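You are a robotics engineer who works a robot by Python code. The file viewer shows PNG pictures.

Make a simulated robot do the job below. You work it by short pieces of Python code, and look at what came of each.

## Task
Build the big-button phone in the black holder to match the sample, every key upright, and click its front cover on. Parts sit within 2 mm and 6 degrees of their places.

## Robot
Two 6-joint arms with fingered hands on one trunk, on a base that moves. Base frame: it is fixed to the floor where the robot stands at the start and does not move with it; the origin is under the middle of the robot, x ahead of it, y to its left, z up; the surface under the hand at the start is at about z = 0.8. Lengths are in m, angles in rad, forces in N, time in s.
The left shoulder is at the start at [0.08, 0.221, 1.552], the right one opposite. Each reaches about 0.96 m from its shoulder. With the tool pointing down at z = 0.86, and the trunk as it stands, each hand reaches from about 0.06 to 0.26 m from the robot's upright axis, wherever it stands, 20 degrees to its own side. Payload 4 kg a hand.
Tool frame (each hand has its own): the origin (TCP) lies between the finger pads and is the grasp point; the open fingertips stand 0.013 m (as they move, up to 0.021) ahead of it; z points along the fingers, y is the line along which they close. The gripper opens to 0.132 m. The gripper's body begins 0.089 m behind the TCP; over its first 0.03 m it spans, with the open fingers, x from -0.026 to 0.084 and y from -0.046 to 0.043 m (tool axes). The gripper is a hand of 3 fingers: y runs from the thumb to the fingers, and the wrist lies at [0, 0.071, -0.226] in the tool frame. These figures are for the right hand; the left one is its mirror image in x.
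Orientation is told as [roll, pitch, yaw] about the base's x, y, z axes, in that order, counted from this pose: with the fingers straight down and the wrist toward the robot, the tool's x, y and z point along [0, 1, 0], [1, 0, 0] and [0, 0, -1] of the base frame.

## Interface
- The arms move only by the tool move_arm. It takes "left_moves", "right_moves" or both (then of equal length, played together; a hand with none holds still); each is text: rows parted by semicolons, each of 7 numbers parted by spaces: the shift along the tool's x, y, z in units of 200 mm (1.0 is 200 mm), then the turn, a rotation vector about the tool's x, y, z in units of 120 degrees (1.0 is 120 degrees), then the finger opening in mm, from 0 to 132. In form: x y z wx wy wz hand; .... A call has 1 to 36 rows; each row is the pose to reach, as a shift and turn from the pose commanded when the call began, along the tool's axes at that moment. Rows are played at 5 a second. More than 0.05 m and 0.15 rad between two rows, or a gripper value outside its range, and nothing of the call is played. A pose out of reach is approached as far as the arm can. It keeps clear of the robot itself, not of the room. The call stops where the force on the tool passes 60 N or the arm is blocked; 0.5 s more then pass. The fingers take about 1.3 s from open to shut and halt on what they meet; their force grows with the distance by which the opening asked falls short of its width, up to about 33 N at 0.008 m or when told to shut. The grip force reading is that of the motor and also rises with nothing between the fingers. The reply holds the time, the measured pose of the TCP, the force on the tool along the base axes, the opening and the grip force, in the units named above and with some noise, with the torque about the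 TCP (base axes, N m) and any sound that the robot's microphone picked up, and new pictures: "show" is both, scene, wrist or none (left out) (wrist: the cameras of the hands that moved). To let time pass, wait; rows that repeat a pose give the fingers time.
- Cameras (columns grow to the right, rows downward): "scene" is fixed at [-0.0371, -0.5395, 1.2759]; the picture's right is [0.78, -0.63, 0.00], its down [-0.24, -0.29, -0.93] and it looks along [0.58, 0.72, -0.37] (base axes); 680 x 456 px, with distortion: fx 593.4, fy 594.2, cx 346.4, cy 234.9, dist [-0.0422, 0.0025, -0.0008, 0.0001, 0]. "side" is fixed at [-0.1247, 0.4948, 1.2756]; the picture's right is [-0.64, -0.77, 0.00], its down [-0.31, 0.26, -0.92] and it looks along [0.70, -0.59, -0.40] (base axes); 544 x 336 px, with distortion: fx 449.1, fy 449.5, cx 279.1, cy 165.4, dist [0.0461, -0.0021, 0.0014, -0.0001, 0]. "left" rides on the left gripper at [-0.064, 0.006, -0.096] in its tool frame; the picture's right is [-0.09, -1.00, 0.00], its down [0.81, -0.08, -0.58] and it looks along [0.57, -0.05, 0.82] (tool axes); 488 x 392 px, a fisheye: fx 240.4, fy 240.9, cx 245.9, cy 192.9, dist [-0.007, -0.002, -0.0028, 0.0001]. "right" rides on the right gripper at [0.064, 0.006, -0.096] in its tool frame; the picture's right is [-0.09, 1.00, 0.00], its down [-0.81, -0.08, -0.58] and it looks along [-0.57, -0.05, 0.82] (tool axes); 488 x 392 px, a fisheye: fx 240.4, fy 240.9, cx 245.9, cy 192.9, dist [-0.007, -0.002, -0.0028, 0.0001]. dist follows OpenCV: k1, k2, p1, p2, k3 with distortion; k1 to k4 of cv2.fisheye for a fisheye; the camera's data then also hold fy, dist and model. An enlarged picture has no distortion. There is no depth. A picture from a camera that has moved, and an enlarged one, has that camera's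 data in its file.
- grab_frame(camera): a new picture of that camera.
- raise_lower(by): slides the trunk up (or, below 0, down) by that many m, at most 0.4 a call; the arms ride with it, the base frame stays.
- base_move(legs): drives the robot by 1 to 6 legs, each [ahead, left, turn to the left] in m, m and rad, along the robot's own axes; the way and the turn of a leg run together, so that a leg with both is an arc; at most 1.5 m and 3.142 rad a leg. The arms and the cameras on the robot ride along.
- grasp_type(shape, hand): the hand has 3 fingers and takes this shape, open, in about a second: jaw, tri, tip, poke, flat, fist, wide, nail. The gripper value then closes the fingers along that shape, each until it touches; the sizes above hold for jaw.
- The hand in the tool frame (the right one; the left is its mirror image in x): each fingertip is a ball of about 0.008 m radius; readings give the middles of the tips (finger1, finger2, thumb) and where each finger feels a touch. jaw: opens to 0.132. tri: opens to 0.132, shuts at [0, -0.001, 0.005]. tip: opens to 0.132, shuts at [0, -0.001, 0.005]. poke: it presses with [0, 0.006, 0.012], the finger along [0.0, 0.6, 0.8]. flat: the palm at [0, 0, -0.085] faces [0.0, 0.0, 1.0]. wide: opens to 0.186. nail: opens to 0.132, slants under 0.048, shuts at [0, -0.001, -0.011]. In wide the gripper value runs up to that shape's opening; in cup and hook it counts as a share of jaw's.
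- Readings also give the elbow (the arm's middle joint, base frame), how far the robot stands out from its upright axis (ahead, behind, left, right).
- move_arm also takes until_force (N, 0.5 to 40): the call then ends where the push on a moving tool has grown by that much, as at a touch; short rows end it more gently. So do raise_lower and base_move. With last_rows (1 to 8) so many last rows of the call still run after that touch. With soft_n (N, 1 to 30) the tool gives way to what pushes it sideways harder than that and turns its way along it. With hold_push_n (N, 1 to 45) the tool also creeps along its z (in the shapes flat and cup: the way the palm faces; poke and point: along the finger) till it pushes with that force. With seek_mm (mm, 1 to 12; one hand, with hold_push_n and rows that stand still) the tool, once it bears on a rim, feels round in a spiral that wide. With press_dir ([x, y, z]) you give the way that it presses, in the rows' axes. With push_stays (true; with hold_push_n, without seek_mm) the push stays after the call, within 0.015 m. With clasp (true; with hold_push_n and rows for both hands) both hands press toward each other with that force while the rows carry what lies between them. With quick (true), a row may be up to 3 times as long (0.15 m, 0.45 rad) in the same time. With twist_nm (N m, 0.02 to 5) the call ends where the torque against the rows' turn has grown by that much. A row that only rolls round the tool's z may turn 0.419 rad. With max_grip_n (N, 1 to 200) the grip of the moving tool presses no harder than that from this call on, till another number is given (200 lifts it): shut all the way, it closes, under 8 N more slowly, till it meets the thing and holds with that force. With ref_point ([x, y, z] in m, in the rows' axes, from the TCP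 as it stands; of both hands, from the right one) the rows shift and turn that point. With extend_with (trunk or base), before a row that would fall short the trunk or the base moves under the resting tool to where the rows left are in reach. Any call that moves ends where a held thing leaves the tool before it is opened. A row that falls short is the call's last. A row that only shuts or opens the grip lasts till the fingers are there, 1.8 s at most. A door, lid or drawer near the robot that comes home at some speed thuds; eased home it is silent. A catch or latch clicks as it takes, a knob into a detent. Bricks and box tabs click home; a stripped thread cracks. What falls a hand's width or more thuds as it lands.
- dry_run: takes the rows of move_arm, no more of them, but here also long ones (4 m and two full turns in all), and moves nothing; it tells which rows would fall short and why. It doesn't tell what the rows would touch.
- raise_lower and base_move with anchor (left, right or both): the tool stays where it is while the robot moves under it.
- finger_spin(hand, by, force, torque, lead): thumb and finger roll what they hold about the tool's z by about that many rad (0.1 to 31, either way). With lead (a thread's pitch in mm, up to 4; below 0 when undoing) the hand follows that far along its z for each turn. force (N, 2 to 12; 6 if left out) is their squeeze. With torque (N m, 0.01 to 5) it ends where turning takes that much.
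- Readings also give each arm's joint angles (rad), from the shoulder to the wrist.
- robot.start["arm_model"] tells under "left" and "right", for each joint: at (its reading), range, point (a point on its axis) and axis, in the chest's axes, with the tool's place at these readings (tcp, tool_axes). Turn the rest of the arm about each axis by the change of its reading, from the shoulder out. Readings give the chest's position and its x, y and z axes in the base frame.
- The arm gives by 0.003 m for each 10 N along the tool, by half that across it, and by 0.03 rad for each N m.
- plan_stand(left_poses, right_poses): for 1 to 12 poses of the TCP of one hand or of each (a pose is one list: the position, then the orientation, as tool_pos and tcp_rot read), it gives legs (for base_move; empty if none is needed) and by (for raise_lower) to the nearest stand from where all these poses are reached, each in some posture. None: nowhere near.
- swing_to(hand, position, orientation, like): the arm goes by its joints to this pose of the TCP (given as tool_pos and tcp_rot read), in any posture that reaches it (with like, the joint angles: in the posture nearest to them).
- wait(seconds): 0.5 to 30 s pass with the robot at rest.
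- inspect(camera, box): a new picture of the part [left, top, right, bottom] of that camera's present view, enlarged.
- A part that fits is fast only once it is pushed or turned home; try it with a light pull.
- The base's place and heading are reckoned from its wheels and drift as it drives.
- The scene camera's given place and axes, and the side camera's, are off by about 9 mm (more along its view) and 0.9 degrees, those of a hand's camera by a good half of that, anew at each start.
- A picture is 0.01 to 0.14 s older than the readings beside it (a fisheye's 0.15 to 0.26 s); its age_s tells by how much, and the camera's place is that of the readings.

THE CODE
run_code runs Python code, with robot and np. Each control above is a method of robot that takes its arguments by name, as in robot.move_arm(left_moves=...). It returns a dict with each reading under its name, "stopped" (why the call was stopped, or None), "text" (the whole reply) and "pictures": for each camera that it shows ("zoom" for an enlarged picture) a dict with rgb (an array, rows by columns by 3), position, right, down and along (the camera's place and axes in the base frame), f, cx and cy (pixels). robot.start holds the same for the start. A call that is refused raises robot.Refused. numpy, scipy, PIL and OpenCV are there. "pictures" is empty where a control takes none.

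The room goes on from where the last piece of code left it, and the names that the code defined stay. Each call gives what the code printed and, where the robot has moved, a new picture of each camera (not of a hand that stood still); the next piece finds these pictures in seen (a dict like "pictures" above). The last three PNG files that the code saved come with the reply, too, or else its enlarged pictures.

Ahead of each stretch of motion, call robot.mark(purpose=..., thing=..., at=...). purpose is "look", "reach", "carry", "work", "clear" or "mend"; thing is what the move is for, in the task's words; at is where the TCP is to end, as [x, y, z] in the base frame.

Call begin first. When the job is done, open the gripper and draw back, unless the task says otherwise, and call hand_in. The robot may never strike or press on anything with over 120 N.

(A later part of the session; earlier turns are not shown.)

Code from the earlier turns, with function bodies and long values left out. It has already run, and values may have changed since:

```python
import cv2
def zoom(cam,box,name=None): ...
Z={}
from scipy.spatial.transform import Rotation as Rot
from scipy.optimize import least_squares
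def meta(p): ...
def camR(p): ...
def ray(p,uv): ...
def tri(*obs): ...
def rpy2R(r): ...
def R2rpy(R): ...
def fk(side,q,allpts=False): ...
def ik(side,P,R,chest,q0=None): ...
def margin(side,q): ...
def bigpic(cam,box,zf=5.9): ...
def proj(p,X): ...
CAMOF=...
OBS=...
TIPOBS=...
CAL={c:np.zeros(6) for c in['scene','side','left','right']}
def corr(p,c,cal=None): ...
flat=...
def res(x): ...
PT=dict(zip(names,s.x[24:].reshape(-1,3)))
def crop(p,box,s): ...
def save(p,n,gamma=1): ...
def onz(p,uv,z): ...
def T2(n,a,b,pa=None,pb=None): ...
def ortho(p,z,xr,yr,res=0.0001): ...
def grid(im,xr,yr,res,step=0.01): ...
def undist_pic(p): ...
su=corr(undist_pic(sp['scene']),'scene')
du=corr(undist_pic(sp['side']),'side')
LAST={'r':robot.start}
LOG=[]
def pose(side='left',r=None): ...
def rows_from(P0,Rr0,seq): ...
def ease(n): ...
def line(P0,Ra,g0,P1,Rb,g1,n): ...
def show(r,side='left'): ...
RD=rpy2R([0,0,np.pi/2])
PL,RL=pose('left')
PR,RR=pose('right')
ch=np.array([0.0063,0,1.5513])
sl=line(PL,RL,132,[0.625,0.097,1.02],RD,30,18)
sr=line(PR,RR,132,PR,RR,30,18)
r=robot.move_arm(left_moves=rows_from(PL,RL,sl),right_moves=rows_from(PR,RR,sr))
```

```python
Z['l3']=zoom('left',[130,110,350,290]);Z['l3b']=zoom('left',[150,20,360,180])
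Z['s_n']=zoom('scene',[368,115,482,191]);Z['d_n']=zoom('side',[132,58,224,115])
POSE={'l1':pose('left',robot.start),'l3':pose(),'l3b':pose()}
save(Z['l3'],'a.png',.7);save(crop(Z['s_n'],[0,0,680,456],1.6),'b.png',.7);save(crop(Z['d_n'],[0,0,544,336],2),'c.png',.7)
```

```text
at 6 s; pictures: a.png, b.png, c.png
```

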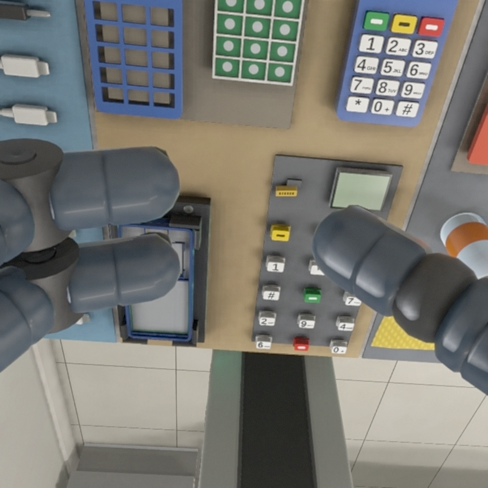

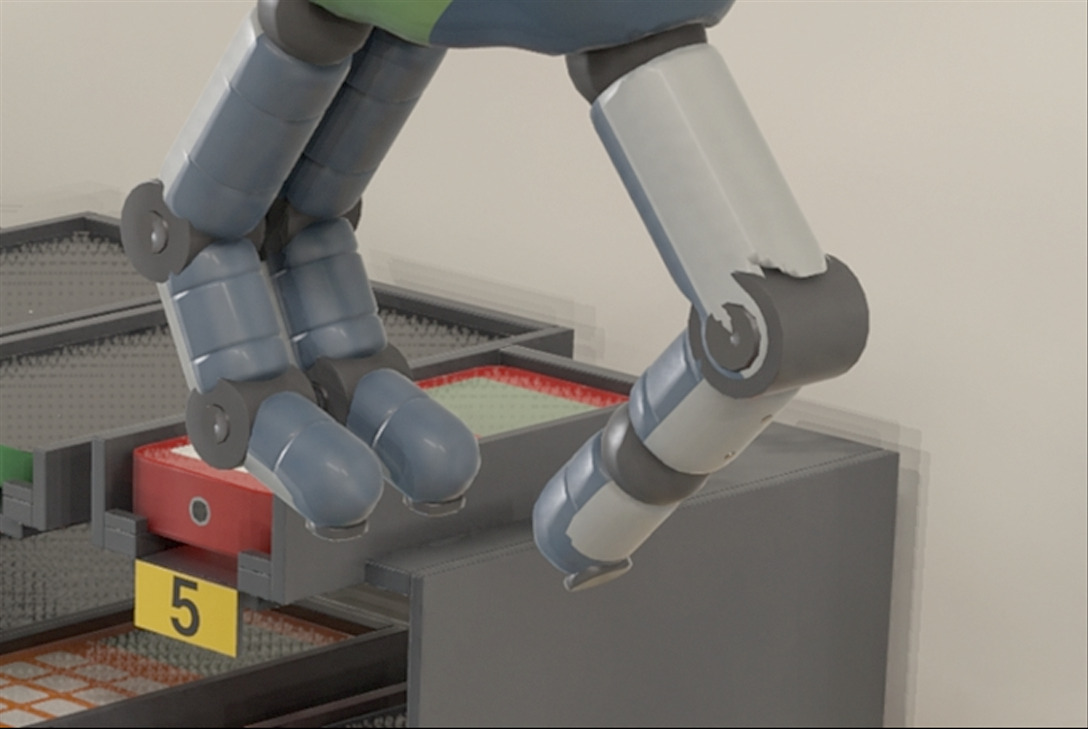

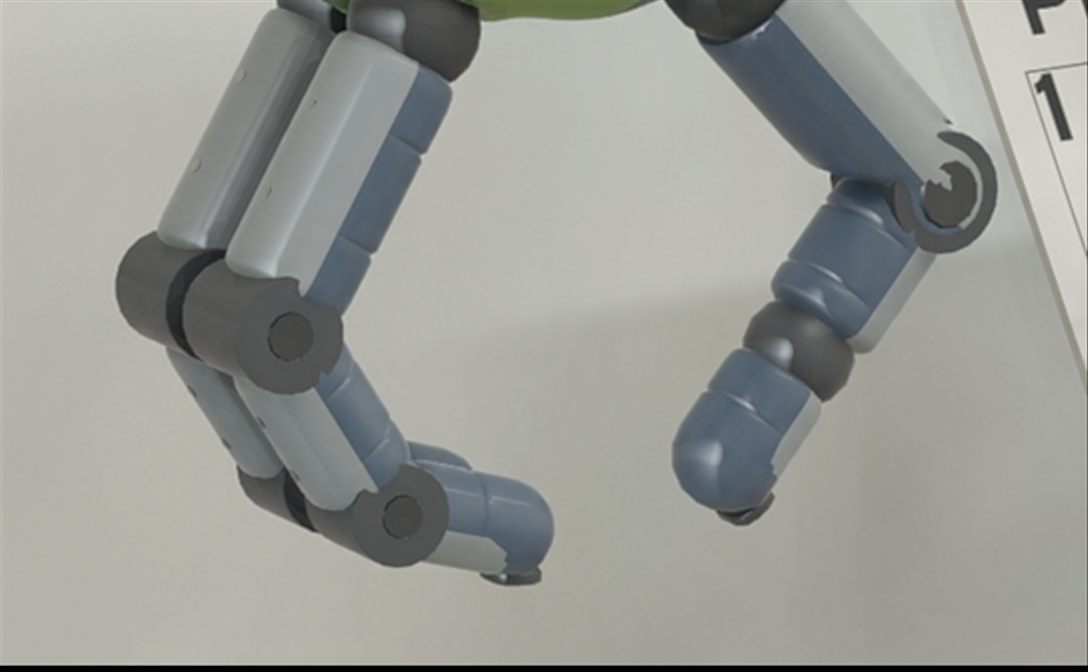

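```python
def handpic(box,tile=100,f=None,cam='left'):
    l,t,r,b=box
    nx=max(1,int(np.ceil((r-l-tile)/(tile*0.85)))+1);ny=max(1,int(np.ceil((b-t-tile)/(tile*0.85)))+1)
    xs=np.linspace(l,r-tile,nx).round().astype(int);ys=np.linspace(t,b-tile,ny).round().astype(int)
    tiles=[robot.inspect(camera=cam,box=[int(x),int(y),int(x+tile),int(y+tile)])['pictures']['zoom'] for y in ys for x in xs]
    f=f or float(np.max([p['f'] for p in tiles]))
    x0=min(-p['cx']/p['f'] for p in tiles);y0=min(-p['cy']/p['f'] for p in tiles)
    x1=max((p['rgb'].shape[1]-p['cx'])/p['f'] for p in tiles);y1=max((p['rgb'].shape[0]-p['cy'])/p['f'] for p in tiles)
    w,h=int((x1-x0)*f),int((y1-y0)*f);cx,cy=-x0*f,-y0*f
    acc=np.zeros((h,w,3),np.float32);wt=np.zeros((h,w),np.float32)
    for p in tiles:
        s=f/p['f'];M=np.array([[s,0,cx-s*p['cx']],[0,s,cy-s*p['cy']]])
        hh,ww=p['rgb'].shape[:2]
        m=np.minimum.outer(np.minimum(np.arange(hh),np.arange(hh)[::-1]),np.minimum(np.arange(ww),np.arange(ww)[::-1])).astype(np.float32)
        m=np.clip(m-1,0,30)*p['f']**2/1e6
        mw=cv2.warpAffine(m,M,(w,h));acc+=cv2.warpAffine(p['rgb'].astype(np.float32),M,(w,h),flags=cv2.INTER_CUBIC)*mw[...,None];wt+=mw
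    out=dict(tiles[0]);out.update(rgb=np.clip(acc/np.maximum(wt,1e-6)[...,None],0,255).astype(np.uint8),f=f,cx=cx,cy=cy,cam=cam,reading=LAST['r'])
    return out
H1=handpic([160,30,345,265],tile=85,f=1300);print(meta(H1)['rgb'],H1['position'],H1['along'],H1['right'])
save(H1,'a.png',.8)
P,R=pose();print(R.T@(H1['position']-P),R.T@camR(H1))
P,R=POSE['l1'];print(R.T@(Z['l1']['position']-P),R.T@camR(Z['l1']))
```

```text
(1568, 1369, 3) [0.6859 0.1025 1.1167] [-0.5739 -0.0542 -0.8172] [ 0.0929 -0.9957  0.0009]
[-0.0637  0.0049 -0.0956] [[-0.0947  0.8136  0.5738]
 [-0.9955 -0.0774 -0.0544]
 [ 0.0001 -0.5762  0.8173]]
[-0.0627  0.0036 -0.0964] [[-0.0942  0.8153  0.5713]
 [-0.9956 -0.0761 -0.0555]
 [-0.0018 -0.574   0.8188]]
at 6 s; pictures: a.png
```

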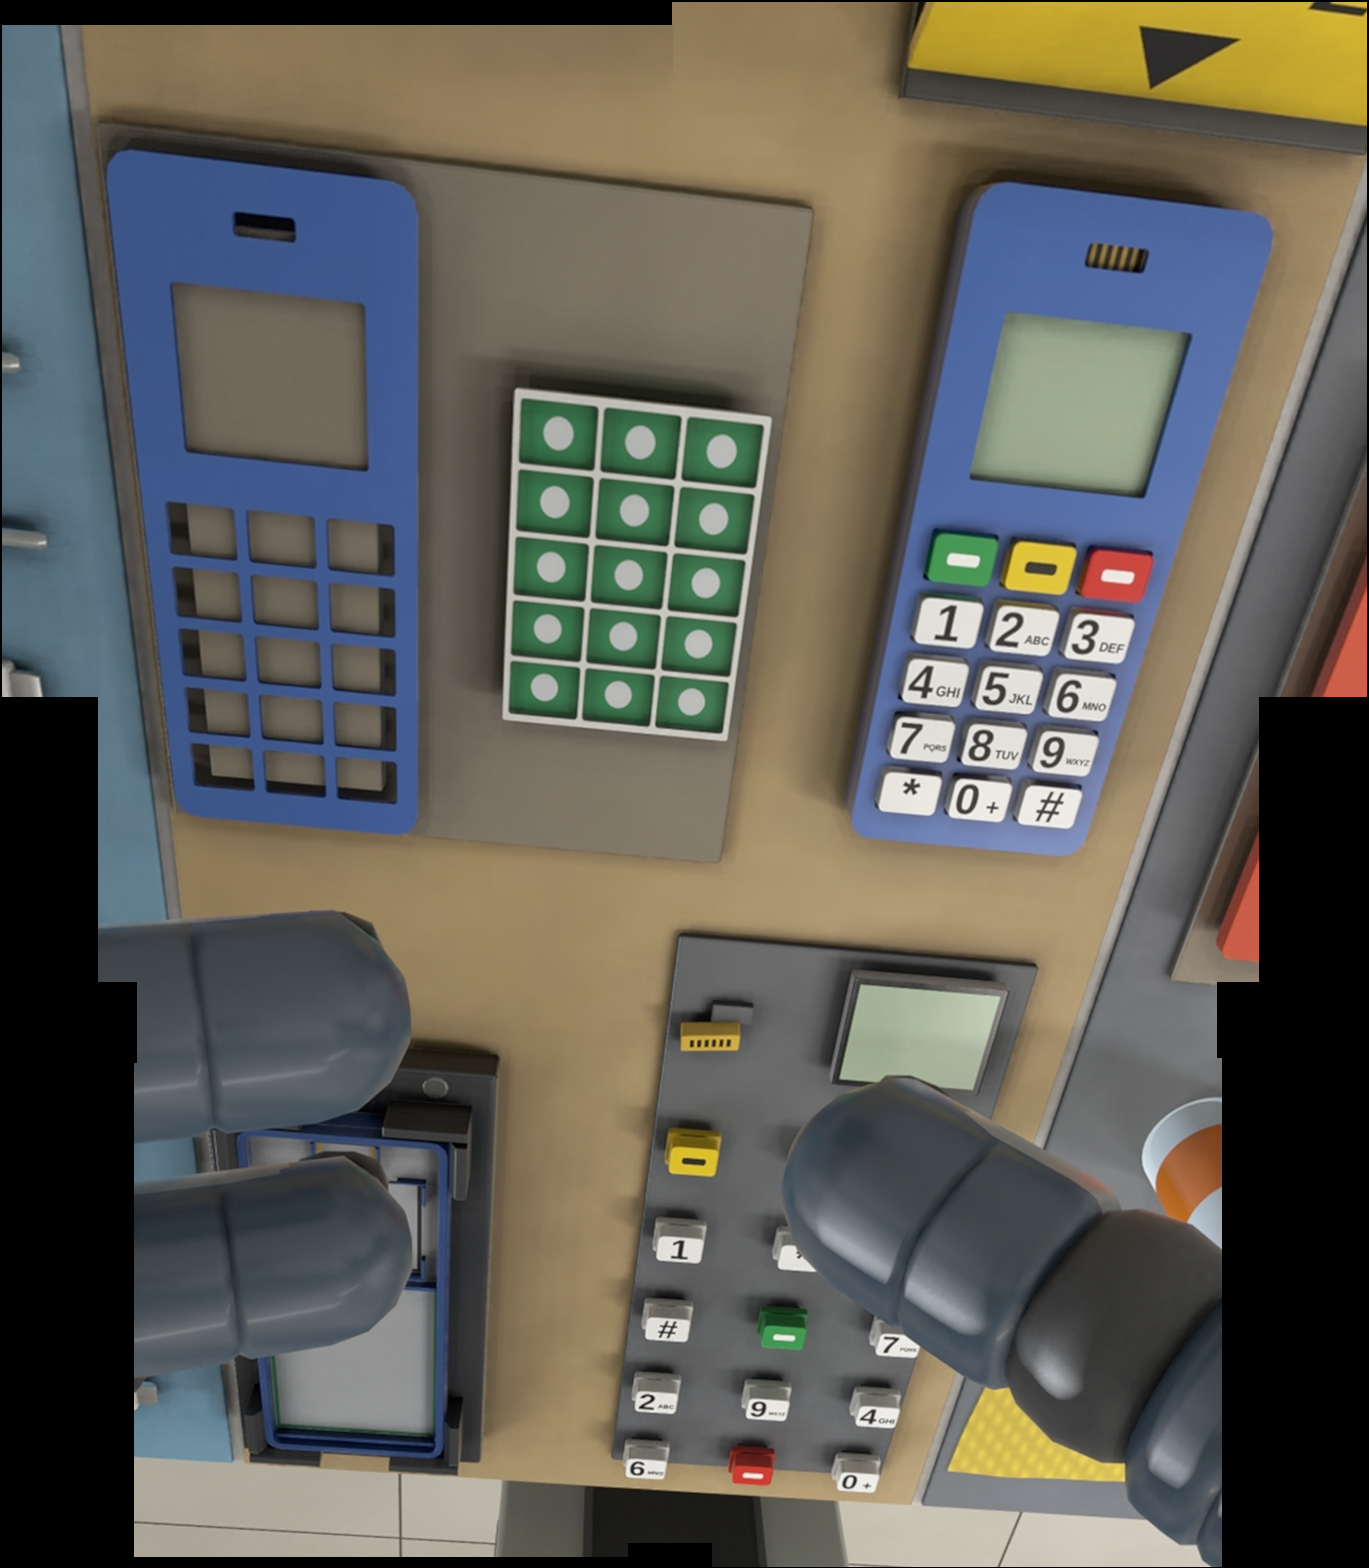

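```python
robot.mark(purpose='reach',thing='keypad board',at=[0.622,0.097,0.91])
r=robot.raise_lower(by=-0.11);LAST['r']=r;show(r);show(r,'right');print(r['chest position'])
H2=handpic([150,10,350,260],tile=95,f=1150);save(H2,'a.png',.8)
P,R=pose();print(R.T@(H2['position']-P),R.T@camR(H2),H2['position'])
```

```text
t 7.8 stopped None | pos [0.6213, 0.0973, 0.9108] rot [0.0, 0.001, 1.569] F [-0.7, 0.2, 0.0] w 0.0297 gf 0.1
   tips [[-0.0121, 0.0233, -0.0109], [0.0119, 0.0227, -0.0111], [0.0001, -0.0233, -0.0117]] {}
t 7.8 stopped None | pos [0.6583, -0.1777, 0.9014] rot [0.001, 0.003, -0.001] F [0.1, 0.2, -0.5] w 0.0315 gf 0.0
   tips [[0.0118, 0.023, 0.0039], [-0.0115, 0.0233, 0.005], [-0.0007, -0.0237, 0.0039]] {}
[0.0056, -0.0004, 1.441]
[-0.0644  0.0061 -0.0968] [[-0.0921  0.8142  0.5733]
 [-0.9957 -0.0752 -0.0529]
 [-0.     -0.5757  0.8176]] [0.6857 0.1034 1.0076]
at 8 s; pictures: scene, right, left, side, a.png
```

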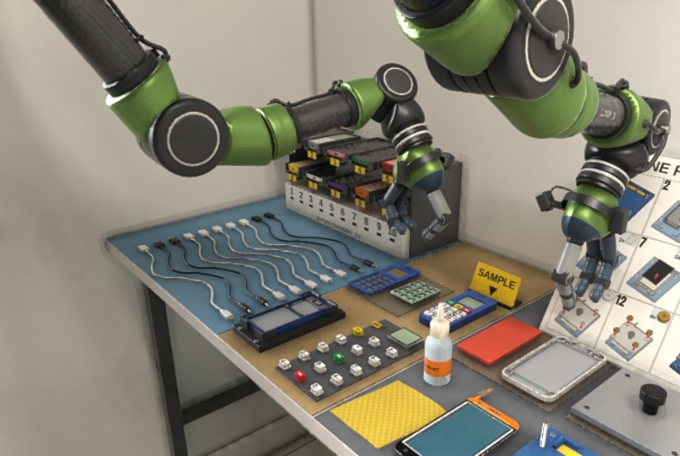

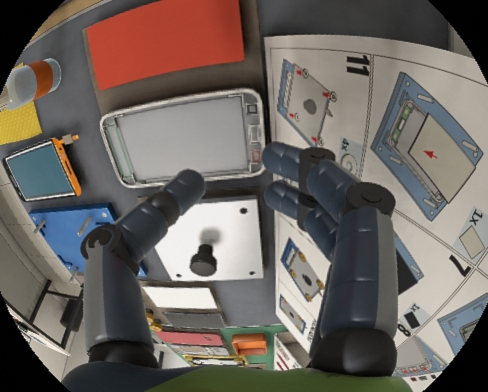

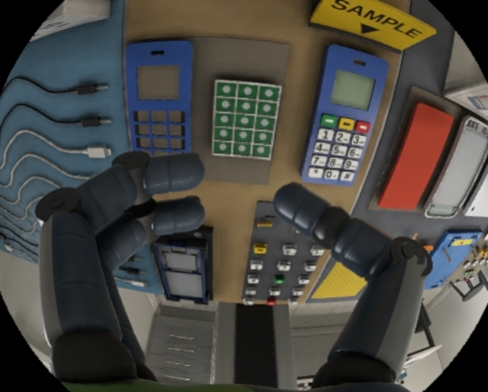

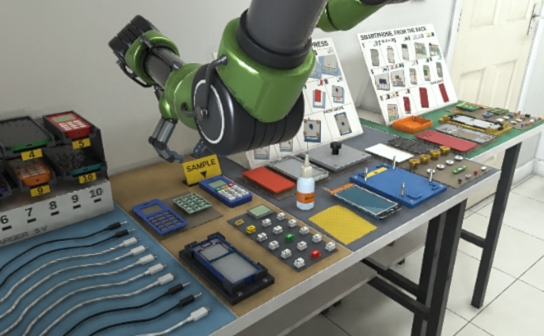

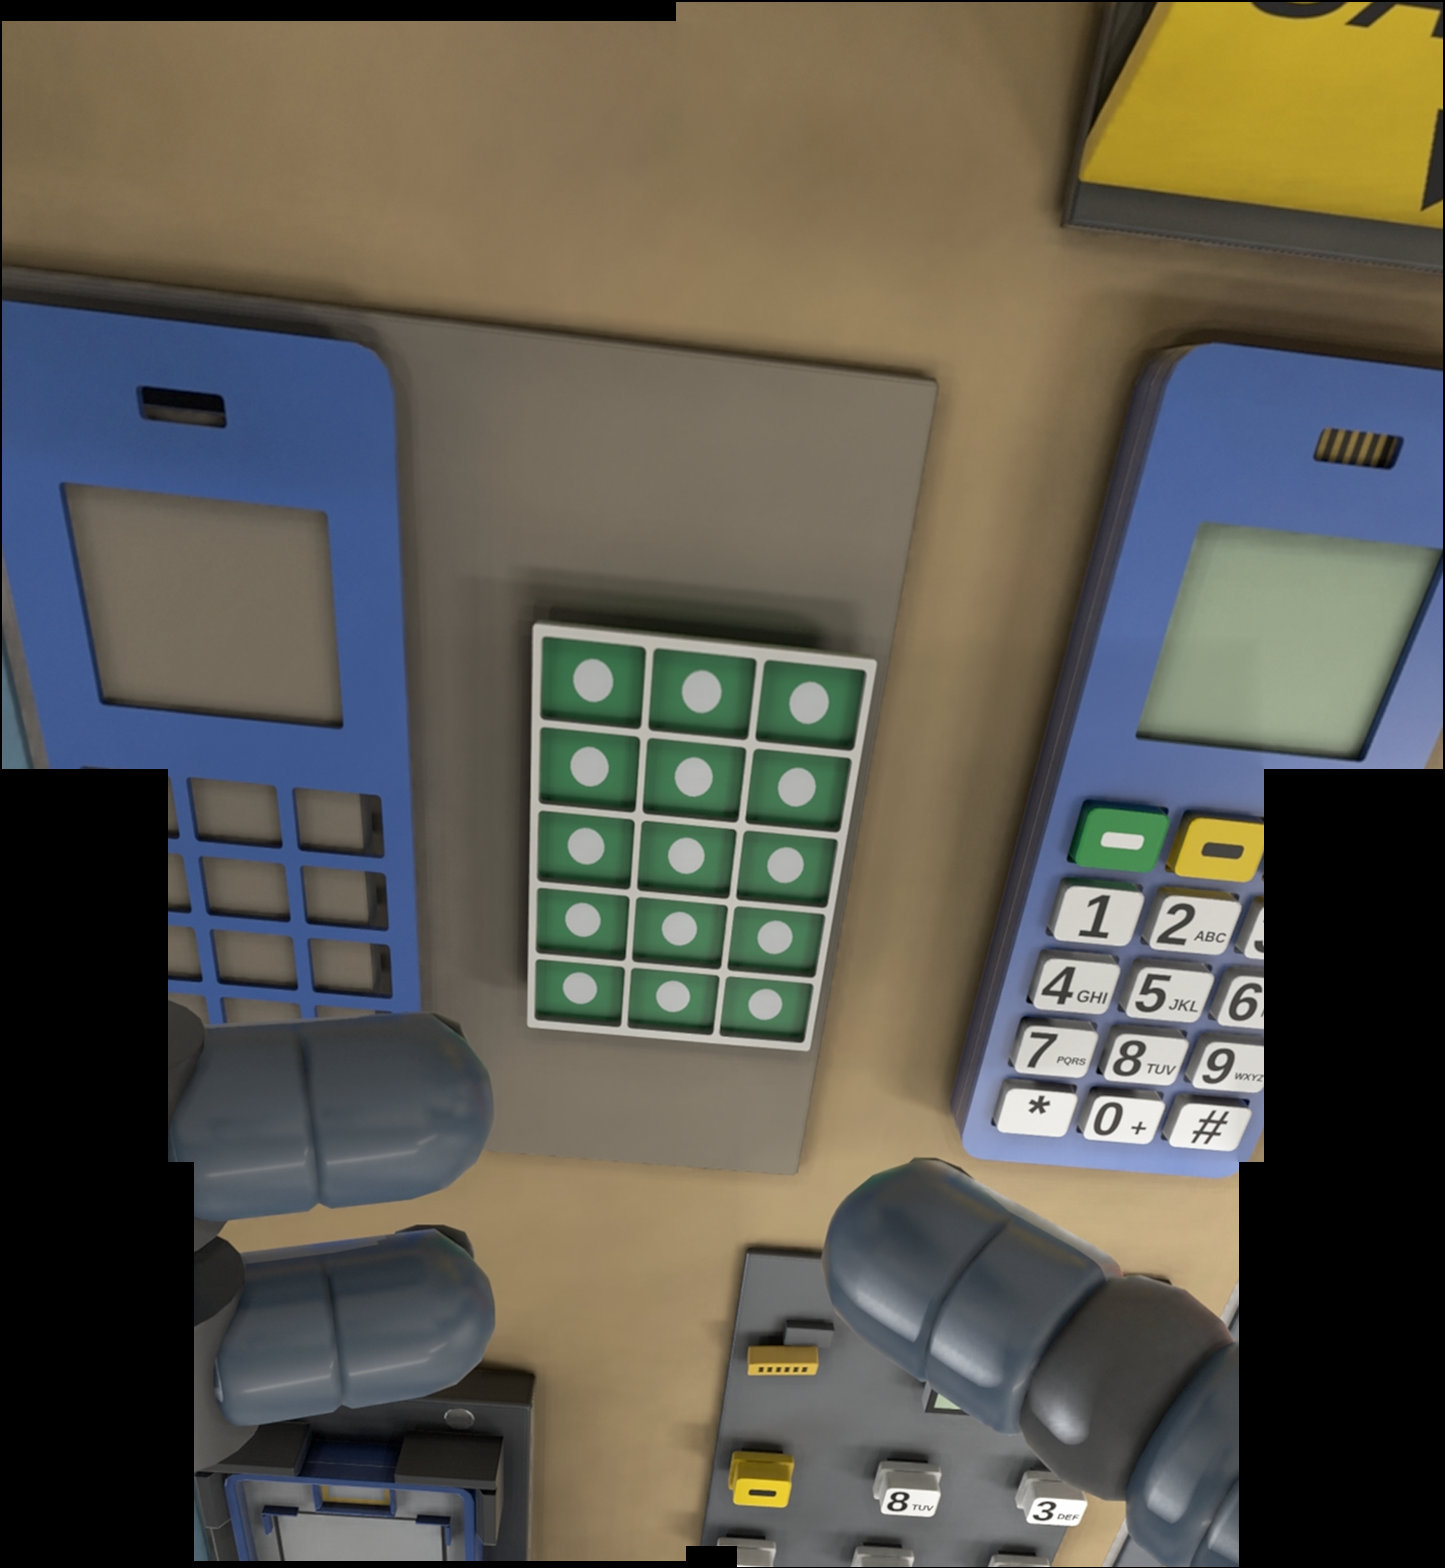

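```python
HE0_p=np.array([-0.064,0.006,-0.096]);_R=np.array([[-0.0935,0.8143,0.5728],[-0.9956,-0.0762,-0.0543],[0,-0.5753,0.8179]]);U,_,Vt=np.linalg.svd(_R);HE0_R=U@Vt
HE=np.zeros(6)
def handcam(p,P,R,he=None):
    he=HE if he is None else he
    Rc=R@HE0_R@Rot.from_rotvec(he[3:]).as_matrix();q=dict(p)
    q.update(position=P+R@(HE0_p+he[:3]),right=Rc[:,0],down=Rc[:,1],along=Rc[:,2]);return q
Z['H1']=H1;Z['H2']=H2;Z['l1']['reading']=robot.start
Z['s_n']['x']=1
HV=['l1','H1','H2'];DP={k:np.zeros(6) for k in HV}
for n,a,b in [('b_fl',(515,389),(533,622)),('b_fr',(771,416),(877,659)),('b_nr',(727,741),(810,1052)),('b_nl',(503,719),(527,1027)),('n_fr',(813,207),(937,379)),('n_nr',(720,862),(797,1174)),('sG',(963,560),(1122,841)),('sY',(1040,568),(1223,850)),('sR',(1118,576),None),('m_fl',(680,934),(747,1248)),('kY',(693,1161),(762,1492)),('kG',(784,1337),None),('kR',(752,1475),None)]:
    OBS[n]['H1']=a
    if b: OBS[n]['H2']=b
def view(k,cal=None,he=None,dp=None):
    if k in HV:
        P,R=pose('left',Z[k]['reading']);d=(dp or DP)[k]
        return handcam(Z[k],P+d[:3],Rot.from_rotvec(d[3:]).as_matrix()@R,he)
    return corr(Z[k],CAMOF[k],cal)
SIG={}
FIXC=['scene','side','right']
def BA(tipw=1/6.):
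    global HE
    names=[n for n in OBS if len(OBS[n])>=2]
    for n in names:
        if n not in PT: PT[n]=tri(*[(view(k),uv) for k,uv in OBS[n].items()])[0]
    idx={n:i for i,n in enumerate(names)}
    per={}
    for n in names:
        for k,uv in OBS[n].items(): per.setdefault(k,[]).append((idx[n],*uv,SIG.get(n,1.5)))
    per={k:np.array(v) for k,v in per.items()}
    nh=len(HV);o=24+6*nh
    def unpack(x): return {c:x[6*i:6*i+6] for i,c in enumerate(FIXC)},x[18:24],{k:x[24+6*i:30+6*i] for i,k in enumerate(HV)},x[o:].reshape(-1,3)
    def res(x):
        cal,he,dp,X=unpack(x);r=[]
        for k,v in per.items(): r.append(((proj(view(k,cal,he,dp),X[v[:,0].astype(int)])-v[:,1:3])/v[:,3:4]).ravel())
        for k,Xi,uv in TIPOBS: r.append((proj(view(k,cal,he,dp),Xi)[0]-uv)*tipw)
        for c in FIXC: r+=[cal[c][:3]/0.007,cal[c][3:]/0.012]
        r+=[he[:3]/0.004,he[3:]/0.007]
        for k in HV: r+=[dp[k][:3]/0.0002,dp[k][3:]/0.001]
        for g in flat:
            z=X[[idx[n] for n in g if n in idx],2];r.append((z-z.mean())/0.0002)
        return np.concatenate(r)
    x0=np.r_[np.concatenate([CAL[c] for c in FIXC]),HE,np.concatenate([DP[k] for k in HV]),np.concatenate([PT[n] for n in names])]
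    s=least_squares(res,x0,x_scale=0.001,loss='soft_l1',max_nfev=40)
    cal,HE,dp,X=unpack(s.x);CAL.update(cal);DP.update(dp);PT.update(dict(zip(names,X)))
    print('HE',HE);print({k:np.round(v*1000,2) for k,v in DP.items()})
    for k,v in per.items():
        e=proj(view(k),X[v[:,0].astype(int)])-v[:,1:3];print(k,len(v),'rms',np.sqrt((e**2).mean()).round(2),'max',np.abs(e).max().round(1),end=' | ')
    print()
BA()
for n in['b_nl','b_nr','b_fr','b_fl','kY','kG','kR','sG','sR','m_fl','n_nr']: print(n,PT[n])
```

```text
HE [ 0.0008 -0.0021 -0.0002 -0.0027  0.0042  0.0011]
{'l1': array([-0.01,  0.02,  0.03, -0.04,  0.18, -0.24]), 'H1': array([-0.  ,  0.02, -0.11,  0.24, -0.1 ,  0.19]), 'H2': array([ 0.02, -0.03,  0.06, -0.13,  0.3 ,  0.02])}
S0 27 rms 0.7 max 2.1 | D0 27 rms 0.69 max 2.0 | l1 7 rms 0.66 max 1.5 | H1 13 rms 0.52 max 1.2 | H2 10 rms 1.0 max 3.7 | r1 9 rms 0.47 max 1.3 | 
b_nl [0.5878 0.1213 0.8148]
b_nr [0.5876 0.0688 0.8149]
b_fr [0.6547 0.0688 0.8148]
b_fl [0.6549 0.1213 0.8149]
kY [0.4657 0.0622 0.8155]
kG [0.3989 0.025  0.8154]
kR [0.332  0.0254 0.8154]
sG [0.6322 0.0244 0.8187]
sR [ 0.632  -0.0101  0.8183]
m_fl [0.5313 0.0733 0.8037]
n_nr [0.5529 0.0654 0.8038]
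at 8 s; pictures: none, as the robot has not moved
```

```python
def patch(p,X,hx,hy,res=0.0001):
    xs=np.arange(hx,-hx-1e-9,-res);ys=np.arange(hy,-hy-1e-9,-res)
    A,B=np.meshgrid(xs,ys,indexing='ij');P=np.c_[A.ravel()+X[0],B.ravel()+X[1],np.full(A.size,X[2])]
    uv=proj(p,P).astype(np.float32).reshape(*A.shape,2)
    return cv2.remap(p['rgb'],uv[...,0],uv[...,1],cv2.INTER_CUBIC).astype(float),A,B
def centroid(p,X,hx,hy,mode,off=(0,0)):
    X=np.array(X,float);c=X+np.r_[off,0]
    im,A,B=patch(p,c,hx,hy)
    if im.sum(2).min()<3: return None
    g={'dark':-im.mean(2),'darkr':-im[...,0],'bright':im[...,2]}[mode]
    g=cv2.GaussianBlur(g,(0,0),1.5)
    lo,hi=np.percentile(g,20),np.percentile(g,97)
    if hi-lo<45: return None
    w=np.clip((g-lo)/(hi-lo)-0.3,0,0.5)
    Y=c+np.array([(w*A).sum()/w.sum(),(w*B).sum()/w.sum(),0])
    return proj(p,Y)[0],Y-c
MAT=[['6','R','0'],['2','9','4'],['#','G','7'],['1','*','5'],['Y','8','3']]
LAY=[['*','0','#'],['7','8','9'],['4','5','6'],['1','2','3'],['G','Y','R']]
def mode(k): return {'G':'bright','R':'bright','Y':'darkr'}.get(k,'dark')
KEY0={}
for i in range(5):
    for j in range(3):
        KEY0[MAT[i][j]]=np.array([0.332+i*0.03345,0.0626-j*0.0373-i*0.0001,0.8154])
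skip={'H1':['8','3','*','5','7'],'H2':list('60R294#G71*5'),'r1':['6','2']}
for k,X in KEY0.items():
    o={}
    for v in['S0','D0','H1','H2']:
        if k in skip.get(v,[]): continue
        c=centroid(view(v),X,0.0042,0.0062,mode(k))
        if c is not None:o[v]=c[0]
    OBS['K'+k]=o;SIG['K'+k]=0.6;PT['K'+k]=X.copy()
for i in range(5):
    for j in range(3):
        k=LAY[i][j];X=np.array([0.6322-(4-i)*0.013,0.0244-j*0.0172,0.8185]);o={}
        for v in ['D0','H1']+(['H2'] if j==0 else [])+(['S0'] if k in 'GYR*2356' else []):
            c=centroid(view(v),X,0.0042,0.0062,mode(k))
            if c is not None:o[v]=c[0]
        OBS['S'+k]=o;SIG['S'+k]=0.8;PT['S'+k]=X.copy()
        X=np.array([0.6213+(i-2)*0.013,0.095+(1-j)*0.017,0.8122]);o={}
        for v in ['H1','H2','l1']:
            c=centroid(view(v),X,0.0043,0.0048,'bright')
            if c is not None:o[v]=c[0]
        OBS['dome%d%d'%(i,j)]=o;SIG['dome%d%d'%(i,j)]=0.5;PT['dome%d%d'%(i,j)]=X
flat=[['m_fl','m_nl','m_nr','n_nl','n_nr','n_fr'],['K'+k for k in KEY0],['b_nl','b_nr','b_fr','b_fl'],['s_nl','s_nr','s_fr','s_fl'],['S'+k for k in KEY0],['dome%d%d'%(i,j) for i in range(5) for j in range(3)]]
BA()
for n in['b_nl','b_nr','b_fr','b_fl','KY','KG','KR','SG','SY','SR','m_fl','n_nr','dome00','dome02','dome40','dome42']: print(n,PT[n]*1000)
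P,R=pose();tips=P+np.array(LAST['r']['left_fingertips'])@R.T
im=H2['rgb'].copy();v=view('H2')
for t,uv in zip(tips,proj(v,tips)):
    cv2.circle(im,tuple(int(a) for a in uv),int(v['f']*0.008/((t-v['position'])@v['along'])),(255,0,0),1)
save(im[950:1500,150:1200],'a.png',.7)
Z['s_n2']=zoom('scene',[362,180,476,256])
```

```text
HE [ 0.0005 -0.0021 -0.0006 -0.0042  0.0041  0.0009]
{'l1': array([-0.04,  0.04,  0.04, -0.09,  0.28, -0.62]), 'H1': array([-0.  , -0.02, -0.73,  0.21,  0.01,  0.45]), 'H2': array([ 0.05,  0.03,  0.21, -0.  ,  0.41,  0.03])}
S0 50 rms 0.57 max 2.5 | D0 56 rms 0.51 max 1.7 | l1 22 rms 0.44 max 1.7 | H1 53 rms 0.22 max 0.9 | H2 33 rms 0.46 max 2.5 | r1 9 rms 0.46 max 1.3 | 
b_nl [587.5461 121.3122 814.9959]
b_nr [587.3703  68.7854 815.0119]
b_fr [654.5975  68.7907 814.9386]
b_fl [654.7673 121.2645 815.1074]
KY [465.4769  62.0717 815.7932]
KG [398.5307  24.8893 815.819 ]
KR [331.7027  25.099  815.7853]
SG [631.9727  24.1199 818.5237]
SY [631.9235   7.107  818.5241]
SR [631.8264  -9.9726 818.552 ]
m_fl [531.1364  73.153  803.8187]
n_nr [552.6441  65.2905 803.91  ]
dome00 [595.3799 112.2389 813.5923]
dome02 [595.2434  78.225  813.5837]
dome40 [647.3311 112.1268 813.6092]
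dome42 [647.2139  78.1079 813.6015]
at 8 s; pictures: a.png
```

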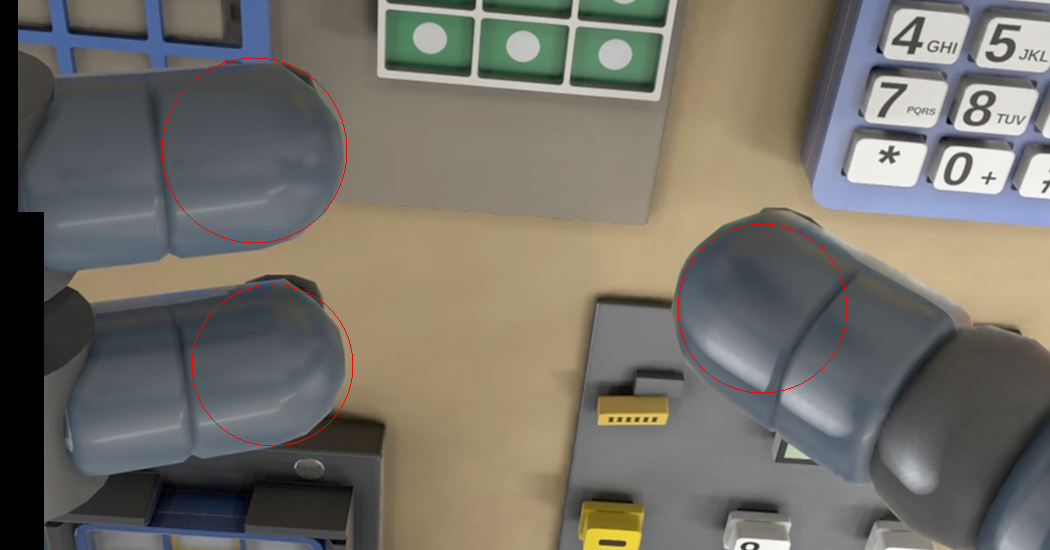

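```python
CAMOF.update(s_n='scene',d_n='side',s_n2='scene')
P1,R1=pose('left',H1['reading']);P1=P1+DP['H1'][:3]
T30=np.array([[-0.012,0.023,-0.011],[0.012,0.023,-0.011],[0,-0.0233,-0.0117]])
def nailpts(c,sgn,front,down,ang,w=0.0045,L=0.009,th=0.0015,rr=0.0025):
    # sgn: +1 if the finger closes toward +y ; ang: slope of plate (front lower)
    u=np.array([0,sgn*np.cos(ang),np.sin(ang)]);nrm=np.array([0,-sgn*np.sin(ang),np.cos(ang)])
    e=c+np.array([0,sgn*front,down]);out=[]
    for (cx_,cu,a0) in[(w-rr,-rr,0),(-w+rr,-rr,90),(-w+rr,-L+rr,180),(w-rr,-L+rr,270)]:
        for a in np.radians(np.linspace(a0,a0+90,5)): out.append(e+np.array([1,0,0])*(cx_+rr*np.cos(a))+u*(cu+rr*np.sin(a)))
    return np.array(out)
def drawnails(fr,dn,an,tfr,tdn,tan):
    ims=[]
    for k,s in[('s_n',6),('d_n',8)]:
        v=view(k);row=[]
        for t,sg,pp in[(T30[1],-1,(fr,dn,an)),(T30[2],1,(tfr,tdn,tan))]:
            W=P1+R1@t;uv=proj(v,W)[0];h=330/s
            c=crop(v,[uv[0]-h,uv[1]-h*0.7,uv[0]+h,uv[1]+h*0.9],s);im=(255*(c['rgb']/255.)**.7).astype(np.uint8)
            cv2.circle(im,tuple(int(a) for a in proj(c,W)[0]),int(c['f']*0.008/np.linalg.norm(W-c['position'])),(255,0,0),1)
            cv2.polylines(im,[proj(c,P1+nailpts(t,sg,*pp)@R1.T).astype(np.int32)],True,(0,255,0),1)
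            row.append(im[:520,:650])
        ims.append(np.hstack(row))
    save(np.vstack(ims),'a.png')
drawnails(0.0045,0.0095,0,0.0035,0.0095,0.4)
```

```text
at 8 s; pictures: a.png
```

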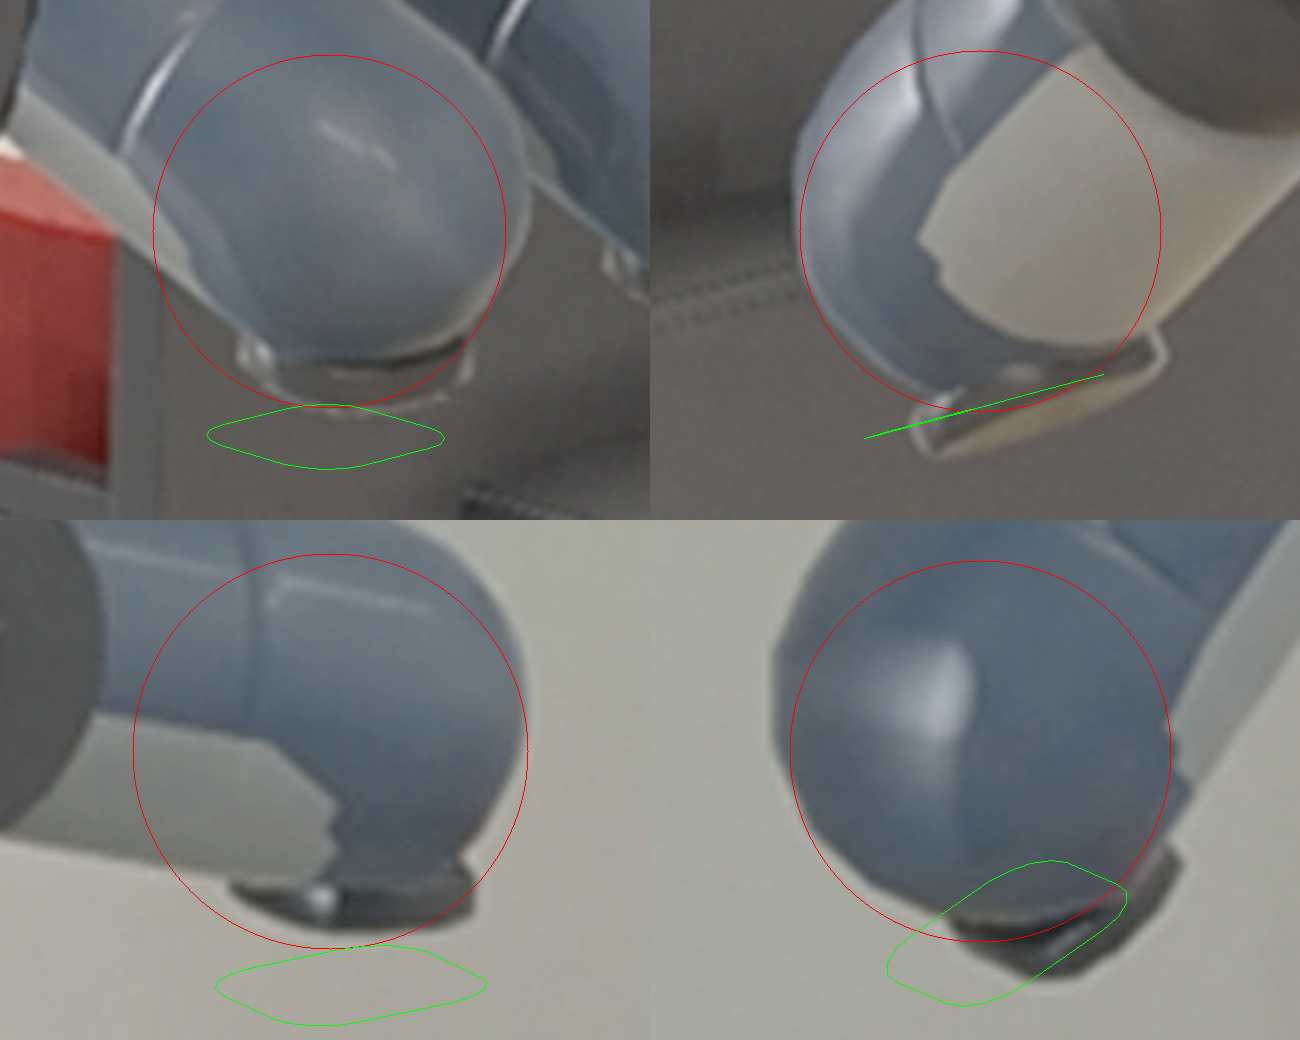

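```python
G={'g':30.}
def play(seq,**kw):
    P0,Rr0=pose()
    r=robot.move_arm(left_moves=rows_from(P0,Rr0,seq),**kw);LAST['r']=r;G['g']=seq[-1][2]
    LOG.append((seq[-1],r));show(r)
    P,R=pose();print('   err mm',np.round((P-seq[-1][0])*1000,2),'rot mrad',np.round(Rot.from_matrix(R@seq[-1][1].T).as_rotvec()*1000,1))
    extra=[l for l in r['text'].split('\n') if any(w in l for w in('touch','sound','hear','click','thud','slip','stop'))]
    if extra: print('   ',extra)
    return r
def go(P1,Rb=None,g=None,n=None,**kw):
    P0,Ra=pose();Rb=Ra if Rb is None else Rb;g=G['g'] if g is None else g
    d=np.linalg.norm(np.array(P1)-P0);a=Rot.from_matrix(Ra.T@Rb).magnitude()
    n=n or int(max(2,np.ceil(d/0.02),np.ceil(a/0.08),np.ceil(np.sqrt(d/0.002))))
    return play(line(P0,Ra,G['g'],P1,Rb,g,n),**kw)
robot.mark(purpose='reach',thing='keypad board',at=[0.6211,0.0983,0.812])
r=go([0.6211,0.0983,0.824],RD,47)
def scenezoom(X,cam='scene'):
    p=corr(robot.start['pictures'][cam],cam);u,v=proj(p,X)[0];w,h={'scene':(114,77),'side':(92,57)}[cam]
    return corr(zoom(cam,[int(u-w/2),int(v-h/2),int(u-w/2)+w,int(v-h/2)+h]),cam)
sz=scenezoom(pose()[0]+[0,0,0.008]);save(crop(sz,[100,60,580,380],2.6),'a.png',.8)
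H3=handpic([150,90,345,235],tile=85,f=1300);save(H3,'b.png',.8)
```

```text
t 9.6 stopped None | pos [0.6228, 0.0982, 0.824] rot [0.002, 0.001, 1.569] F [0.6, 0.6, 0.2] w 0.0476 gf 0.1
   tips [[-0.012, 0.0312, -0.0107], [0.0118, 0.0319, -0.0112], [-0.0002, -0.0329, -0.0121]] {}
   err mm [ 1.7 -0.1  0. ] rot mrad [-1.   2.  -1.8]
at 10 s; pictures: scene, left, side, a.png, b.png
```

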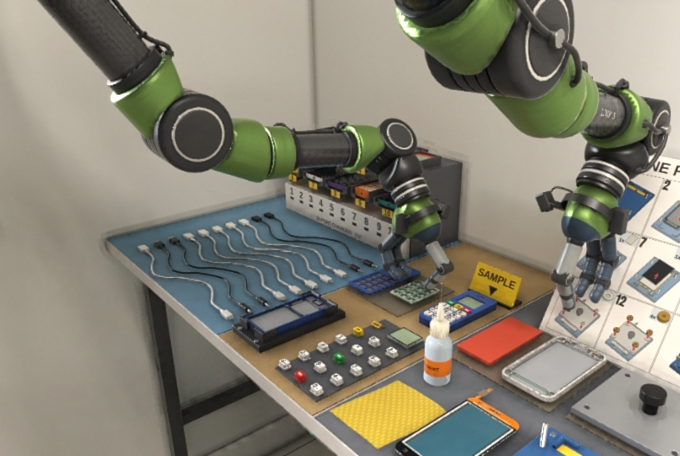

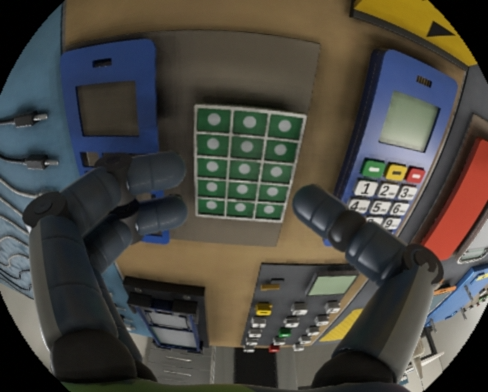

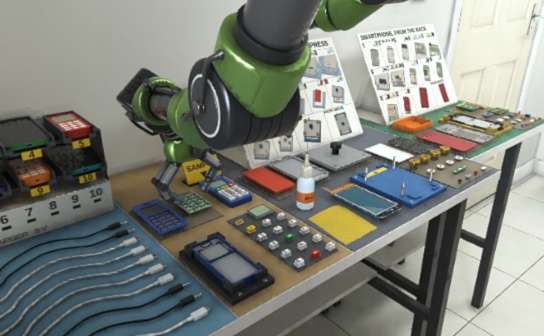

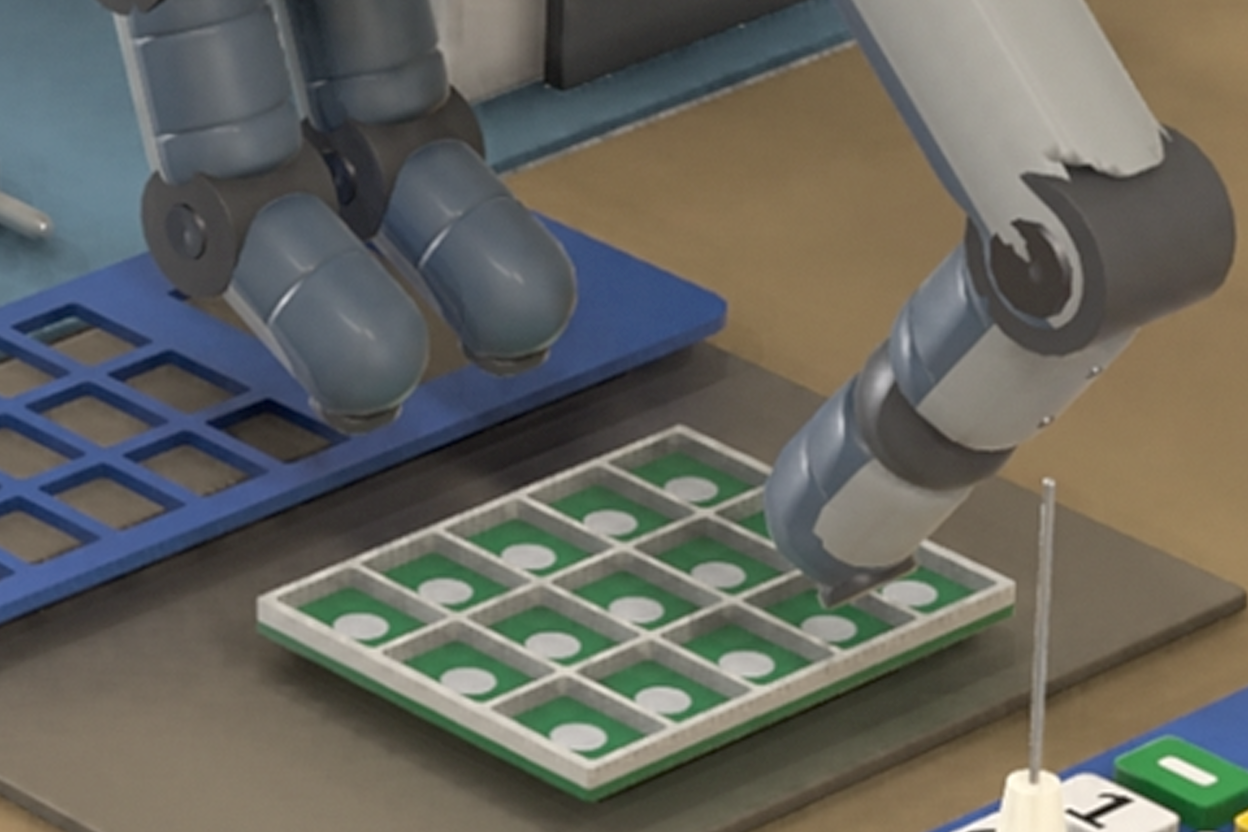

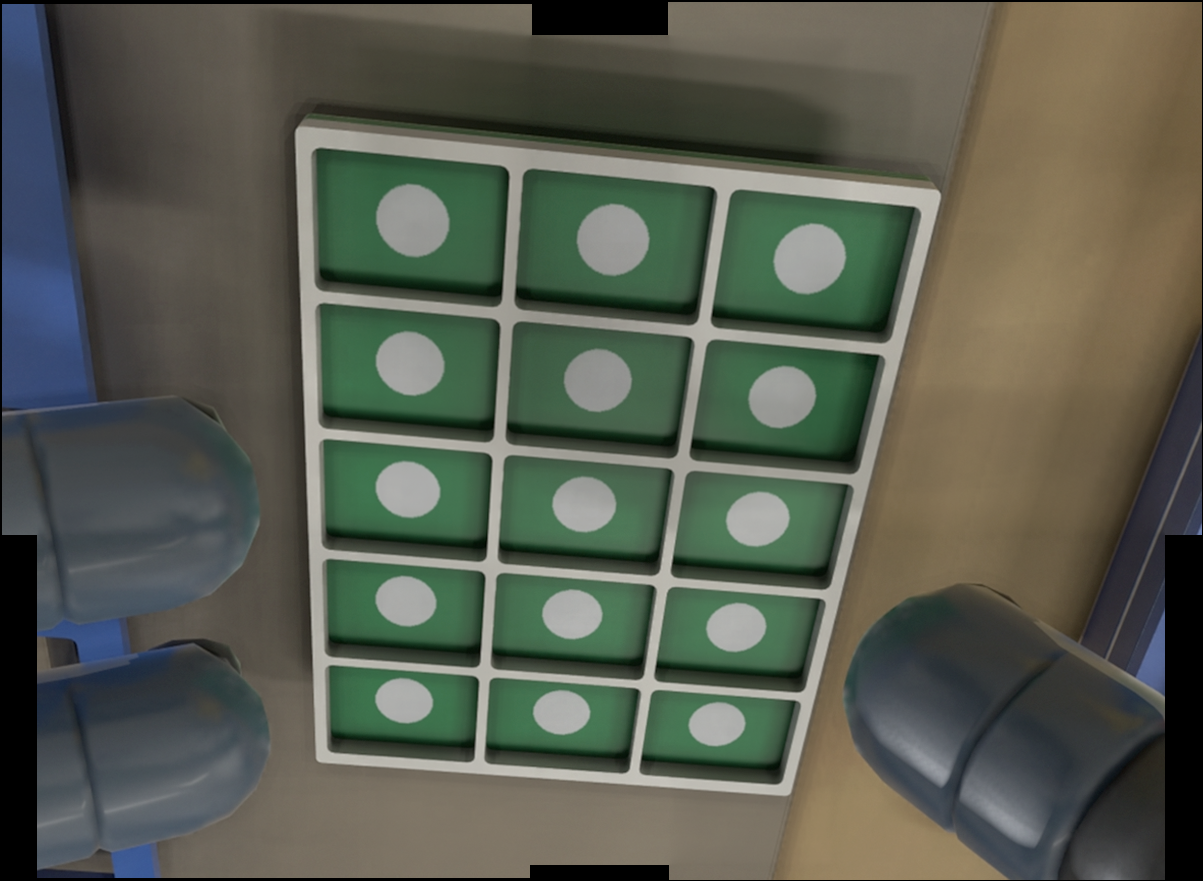

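```python
Z['H3']=H3;HV.append('H3');DP['H3']=np.zeros(6)
for i in range(5):
    for j in range(3):
        n='dome%d%d'%(i,j);c=centroid(view('H3'),PT[n],0.0043,0.0048,'bright');OBS[n]['H3']=c[0]
BA()
for n in['b_nl','b_fr','KY','KR','dome00','dome02','dome40','dome42']: print(n,PT[n]*1000)
def truepose(k):
    P,R=pose('left',Z[k]['reading']);return P+DP[k][:3],Rot.from_rotvec(DP[k][3:]).as_matrix()@R
sz=scenezoom(pose()[0]+[0,0,0.008]);dz=scenezoom(pose()[0]+[0,0.01,0.008],'side')
def drawnails(views,P1,R1,T,fp,tp,name='a.png',w=420):
    ims=[]
    for v in views:
        row=[]
        for t,sg,pp in[(T[0],-1,fp),(T[1],-1,fp),(T[2],1,tp)]:
            W=P1+R1@t;uv=proj(v,W)[0];dist=(W-v['position'])@v['along'];s=w/(v['f']*0.024/dist);h=w/2/s
            c=crop(v,[uv[0]-h,uv[1]-h,uv[0]+h+2,uv[1]+h+2],s);im=(255*(c['rgb']/255.)**.7).astype(np.uint8)[:w,:w].copy()
            d=W-c['position'];d/=np.linalg.norm(d);e1=np.cross(d,[0,0,1]);e1/=np.linalg.norm(e1);e2=np.cross(d,e1);a=np.linspace(0,2*np.pi,60)[:,None]
            cv2.polylines(im,[proj(c,W+0.0083*(e1*np.cos(a)+e2*np.sin(a))).astype(np.int32)],True,(255,0,0),1)
            cv2.polylines(im,[proj(c,P1+nailpts(t,sg,*pp)@R1.T).astype(np.int32)],True,(0,255,0),1)
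            row.append(im)
        ims.append(np.hstack(row))
    save(np.vstack(ims),name)
T47=np.array([[-0.012,0.0316,-0.011],[0.012,0.0316,-0.011],[0,-0.0326,-0.012]])
drawnails([sz,dz,view('H3')],*truepose('H3'),T47,(0.005,0.009,0.1),(-0.001,0.0105,0.6))
```

```text
HE [ 0.0009 -0.0025 -0.0012 -0.0028  0.0017  0.0018]
{'l1': array([-0.04,  0.06,  0.06, -0.  ,  0.62, -0.05]), 'H1': array([-0.06,  0.01, -0.63,  0.38,  0.5 ,  0.4 ]), 'H2': array([ 0.09,  0.24, -0.01,  0.21,  0.78, -0.14]), 'H3': array([  0.03,  -0.32,   0.18,  -0.07, -25.62,  -0.22])}
S0 50 rms 0.58 max 2.5 | D0 56 rms 0.51 max 1.7 | l1 22 rms 0.5 max 1.8 | H1 53 rms 0.27 max 1.1 | H2 33 rms 0.53 max 2.4 | r1 9 rms 0.45 max 1.2 | H3 15 rms 0.74 max 2.5 | 
b_nl [587.0641 121.7943 814.4922]
b_fr [654.2466  68.9377 814.4319]
KY [464.5933  62.6424 815.2964]
KR [330.4455  25.8899 815.2675]
dome00 [594.8466 112.5798 813.1301]
dome02 [594.6467  78.6523 813.1357]
dome40 [647.043  112.4448 812.8176]
dome42 [646.8389  78.3077 812.7631]
at 10 s; pictures: a.png
```

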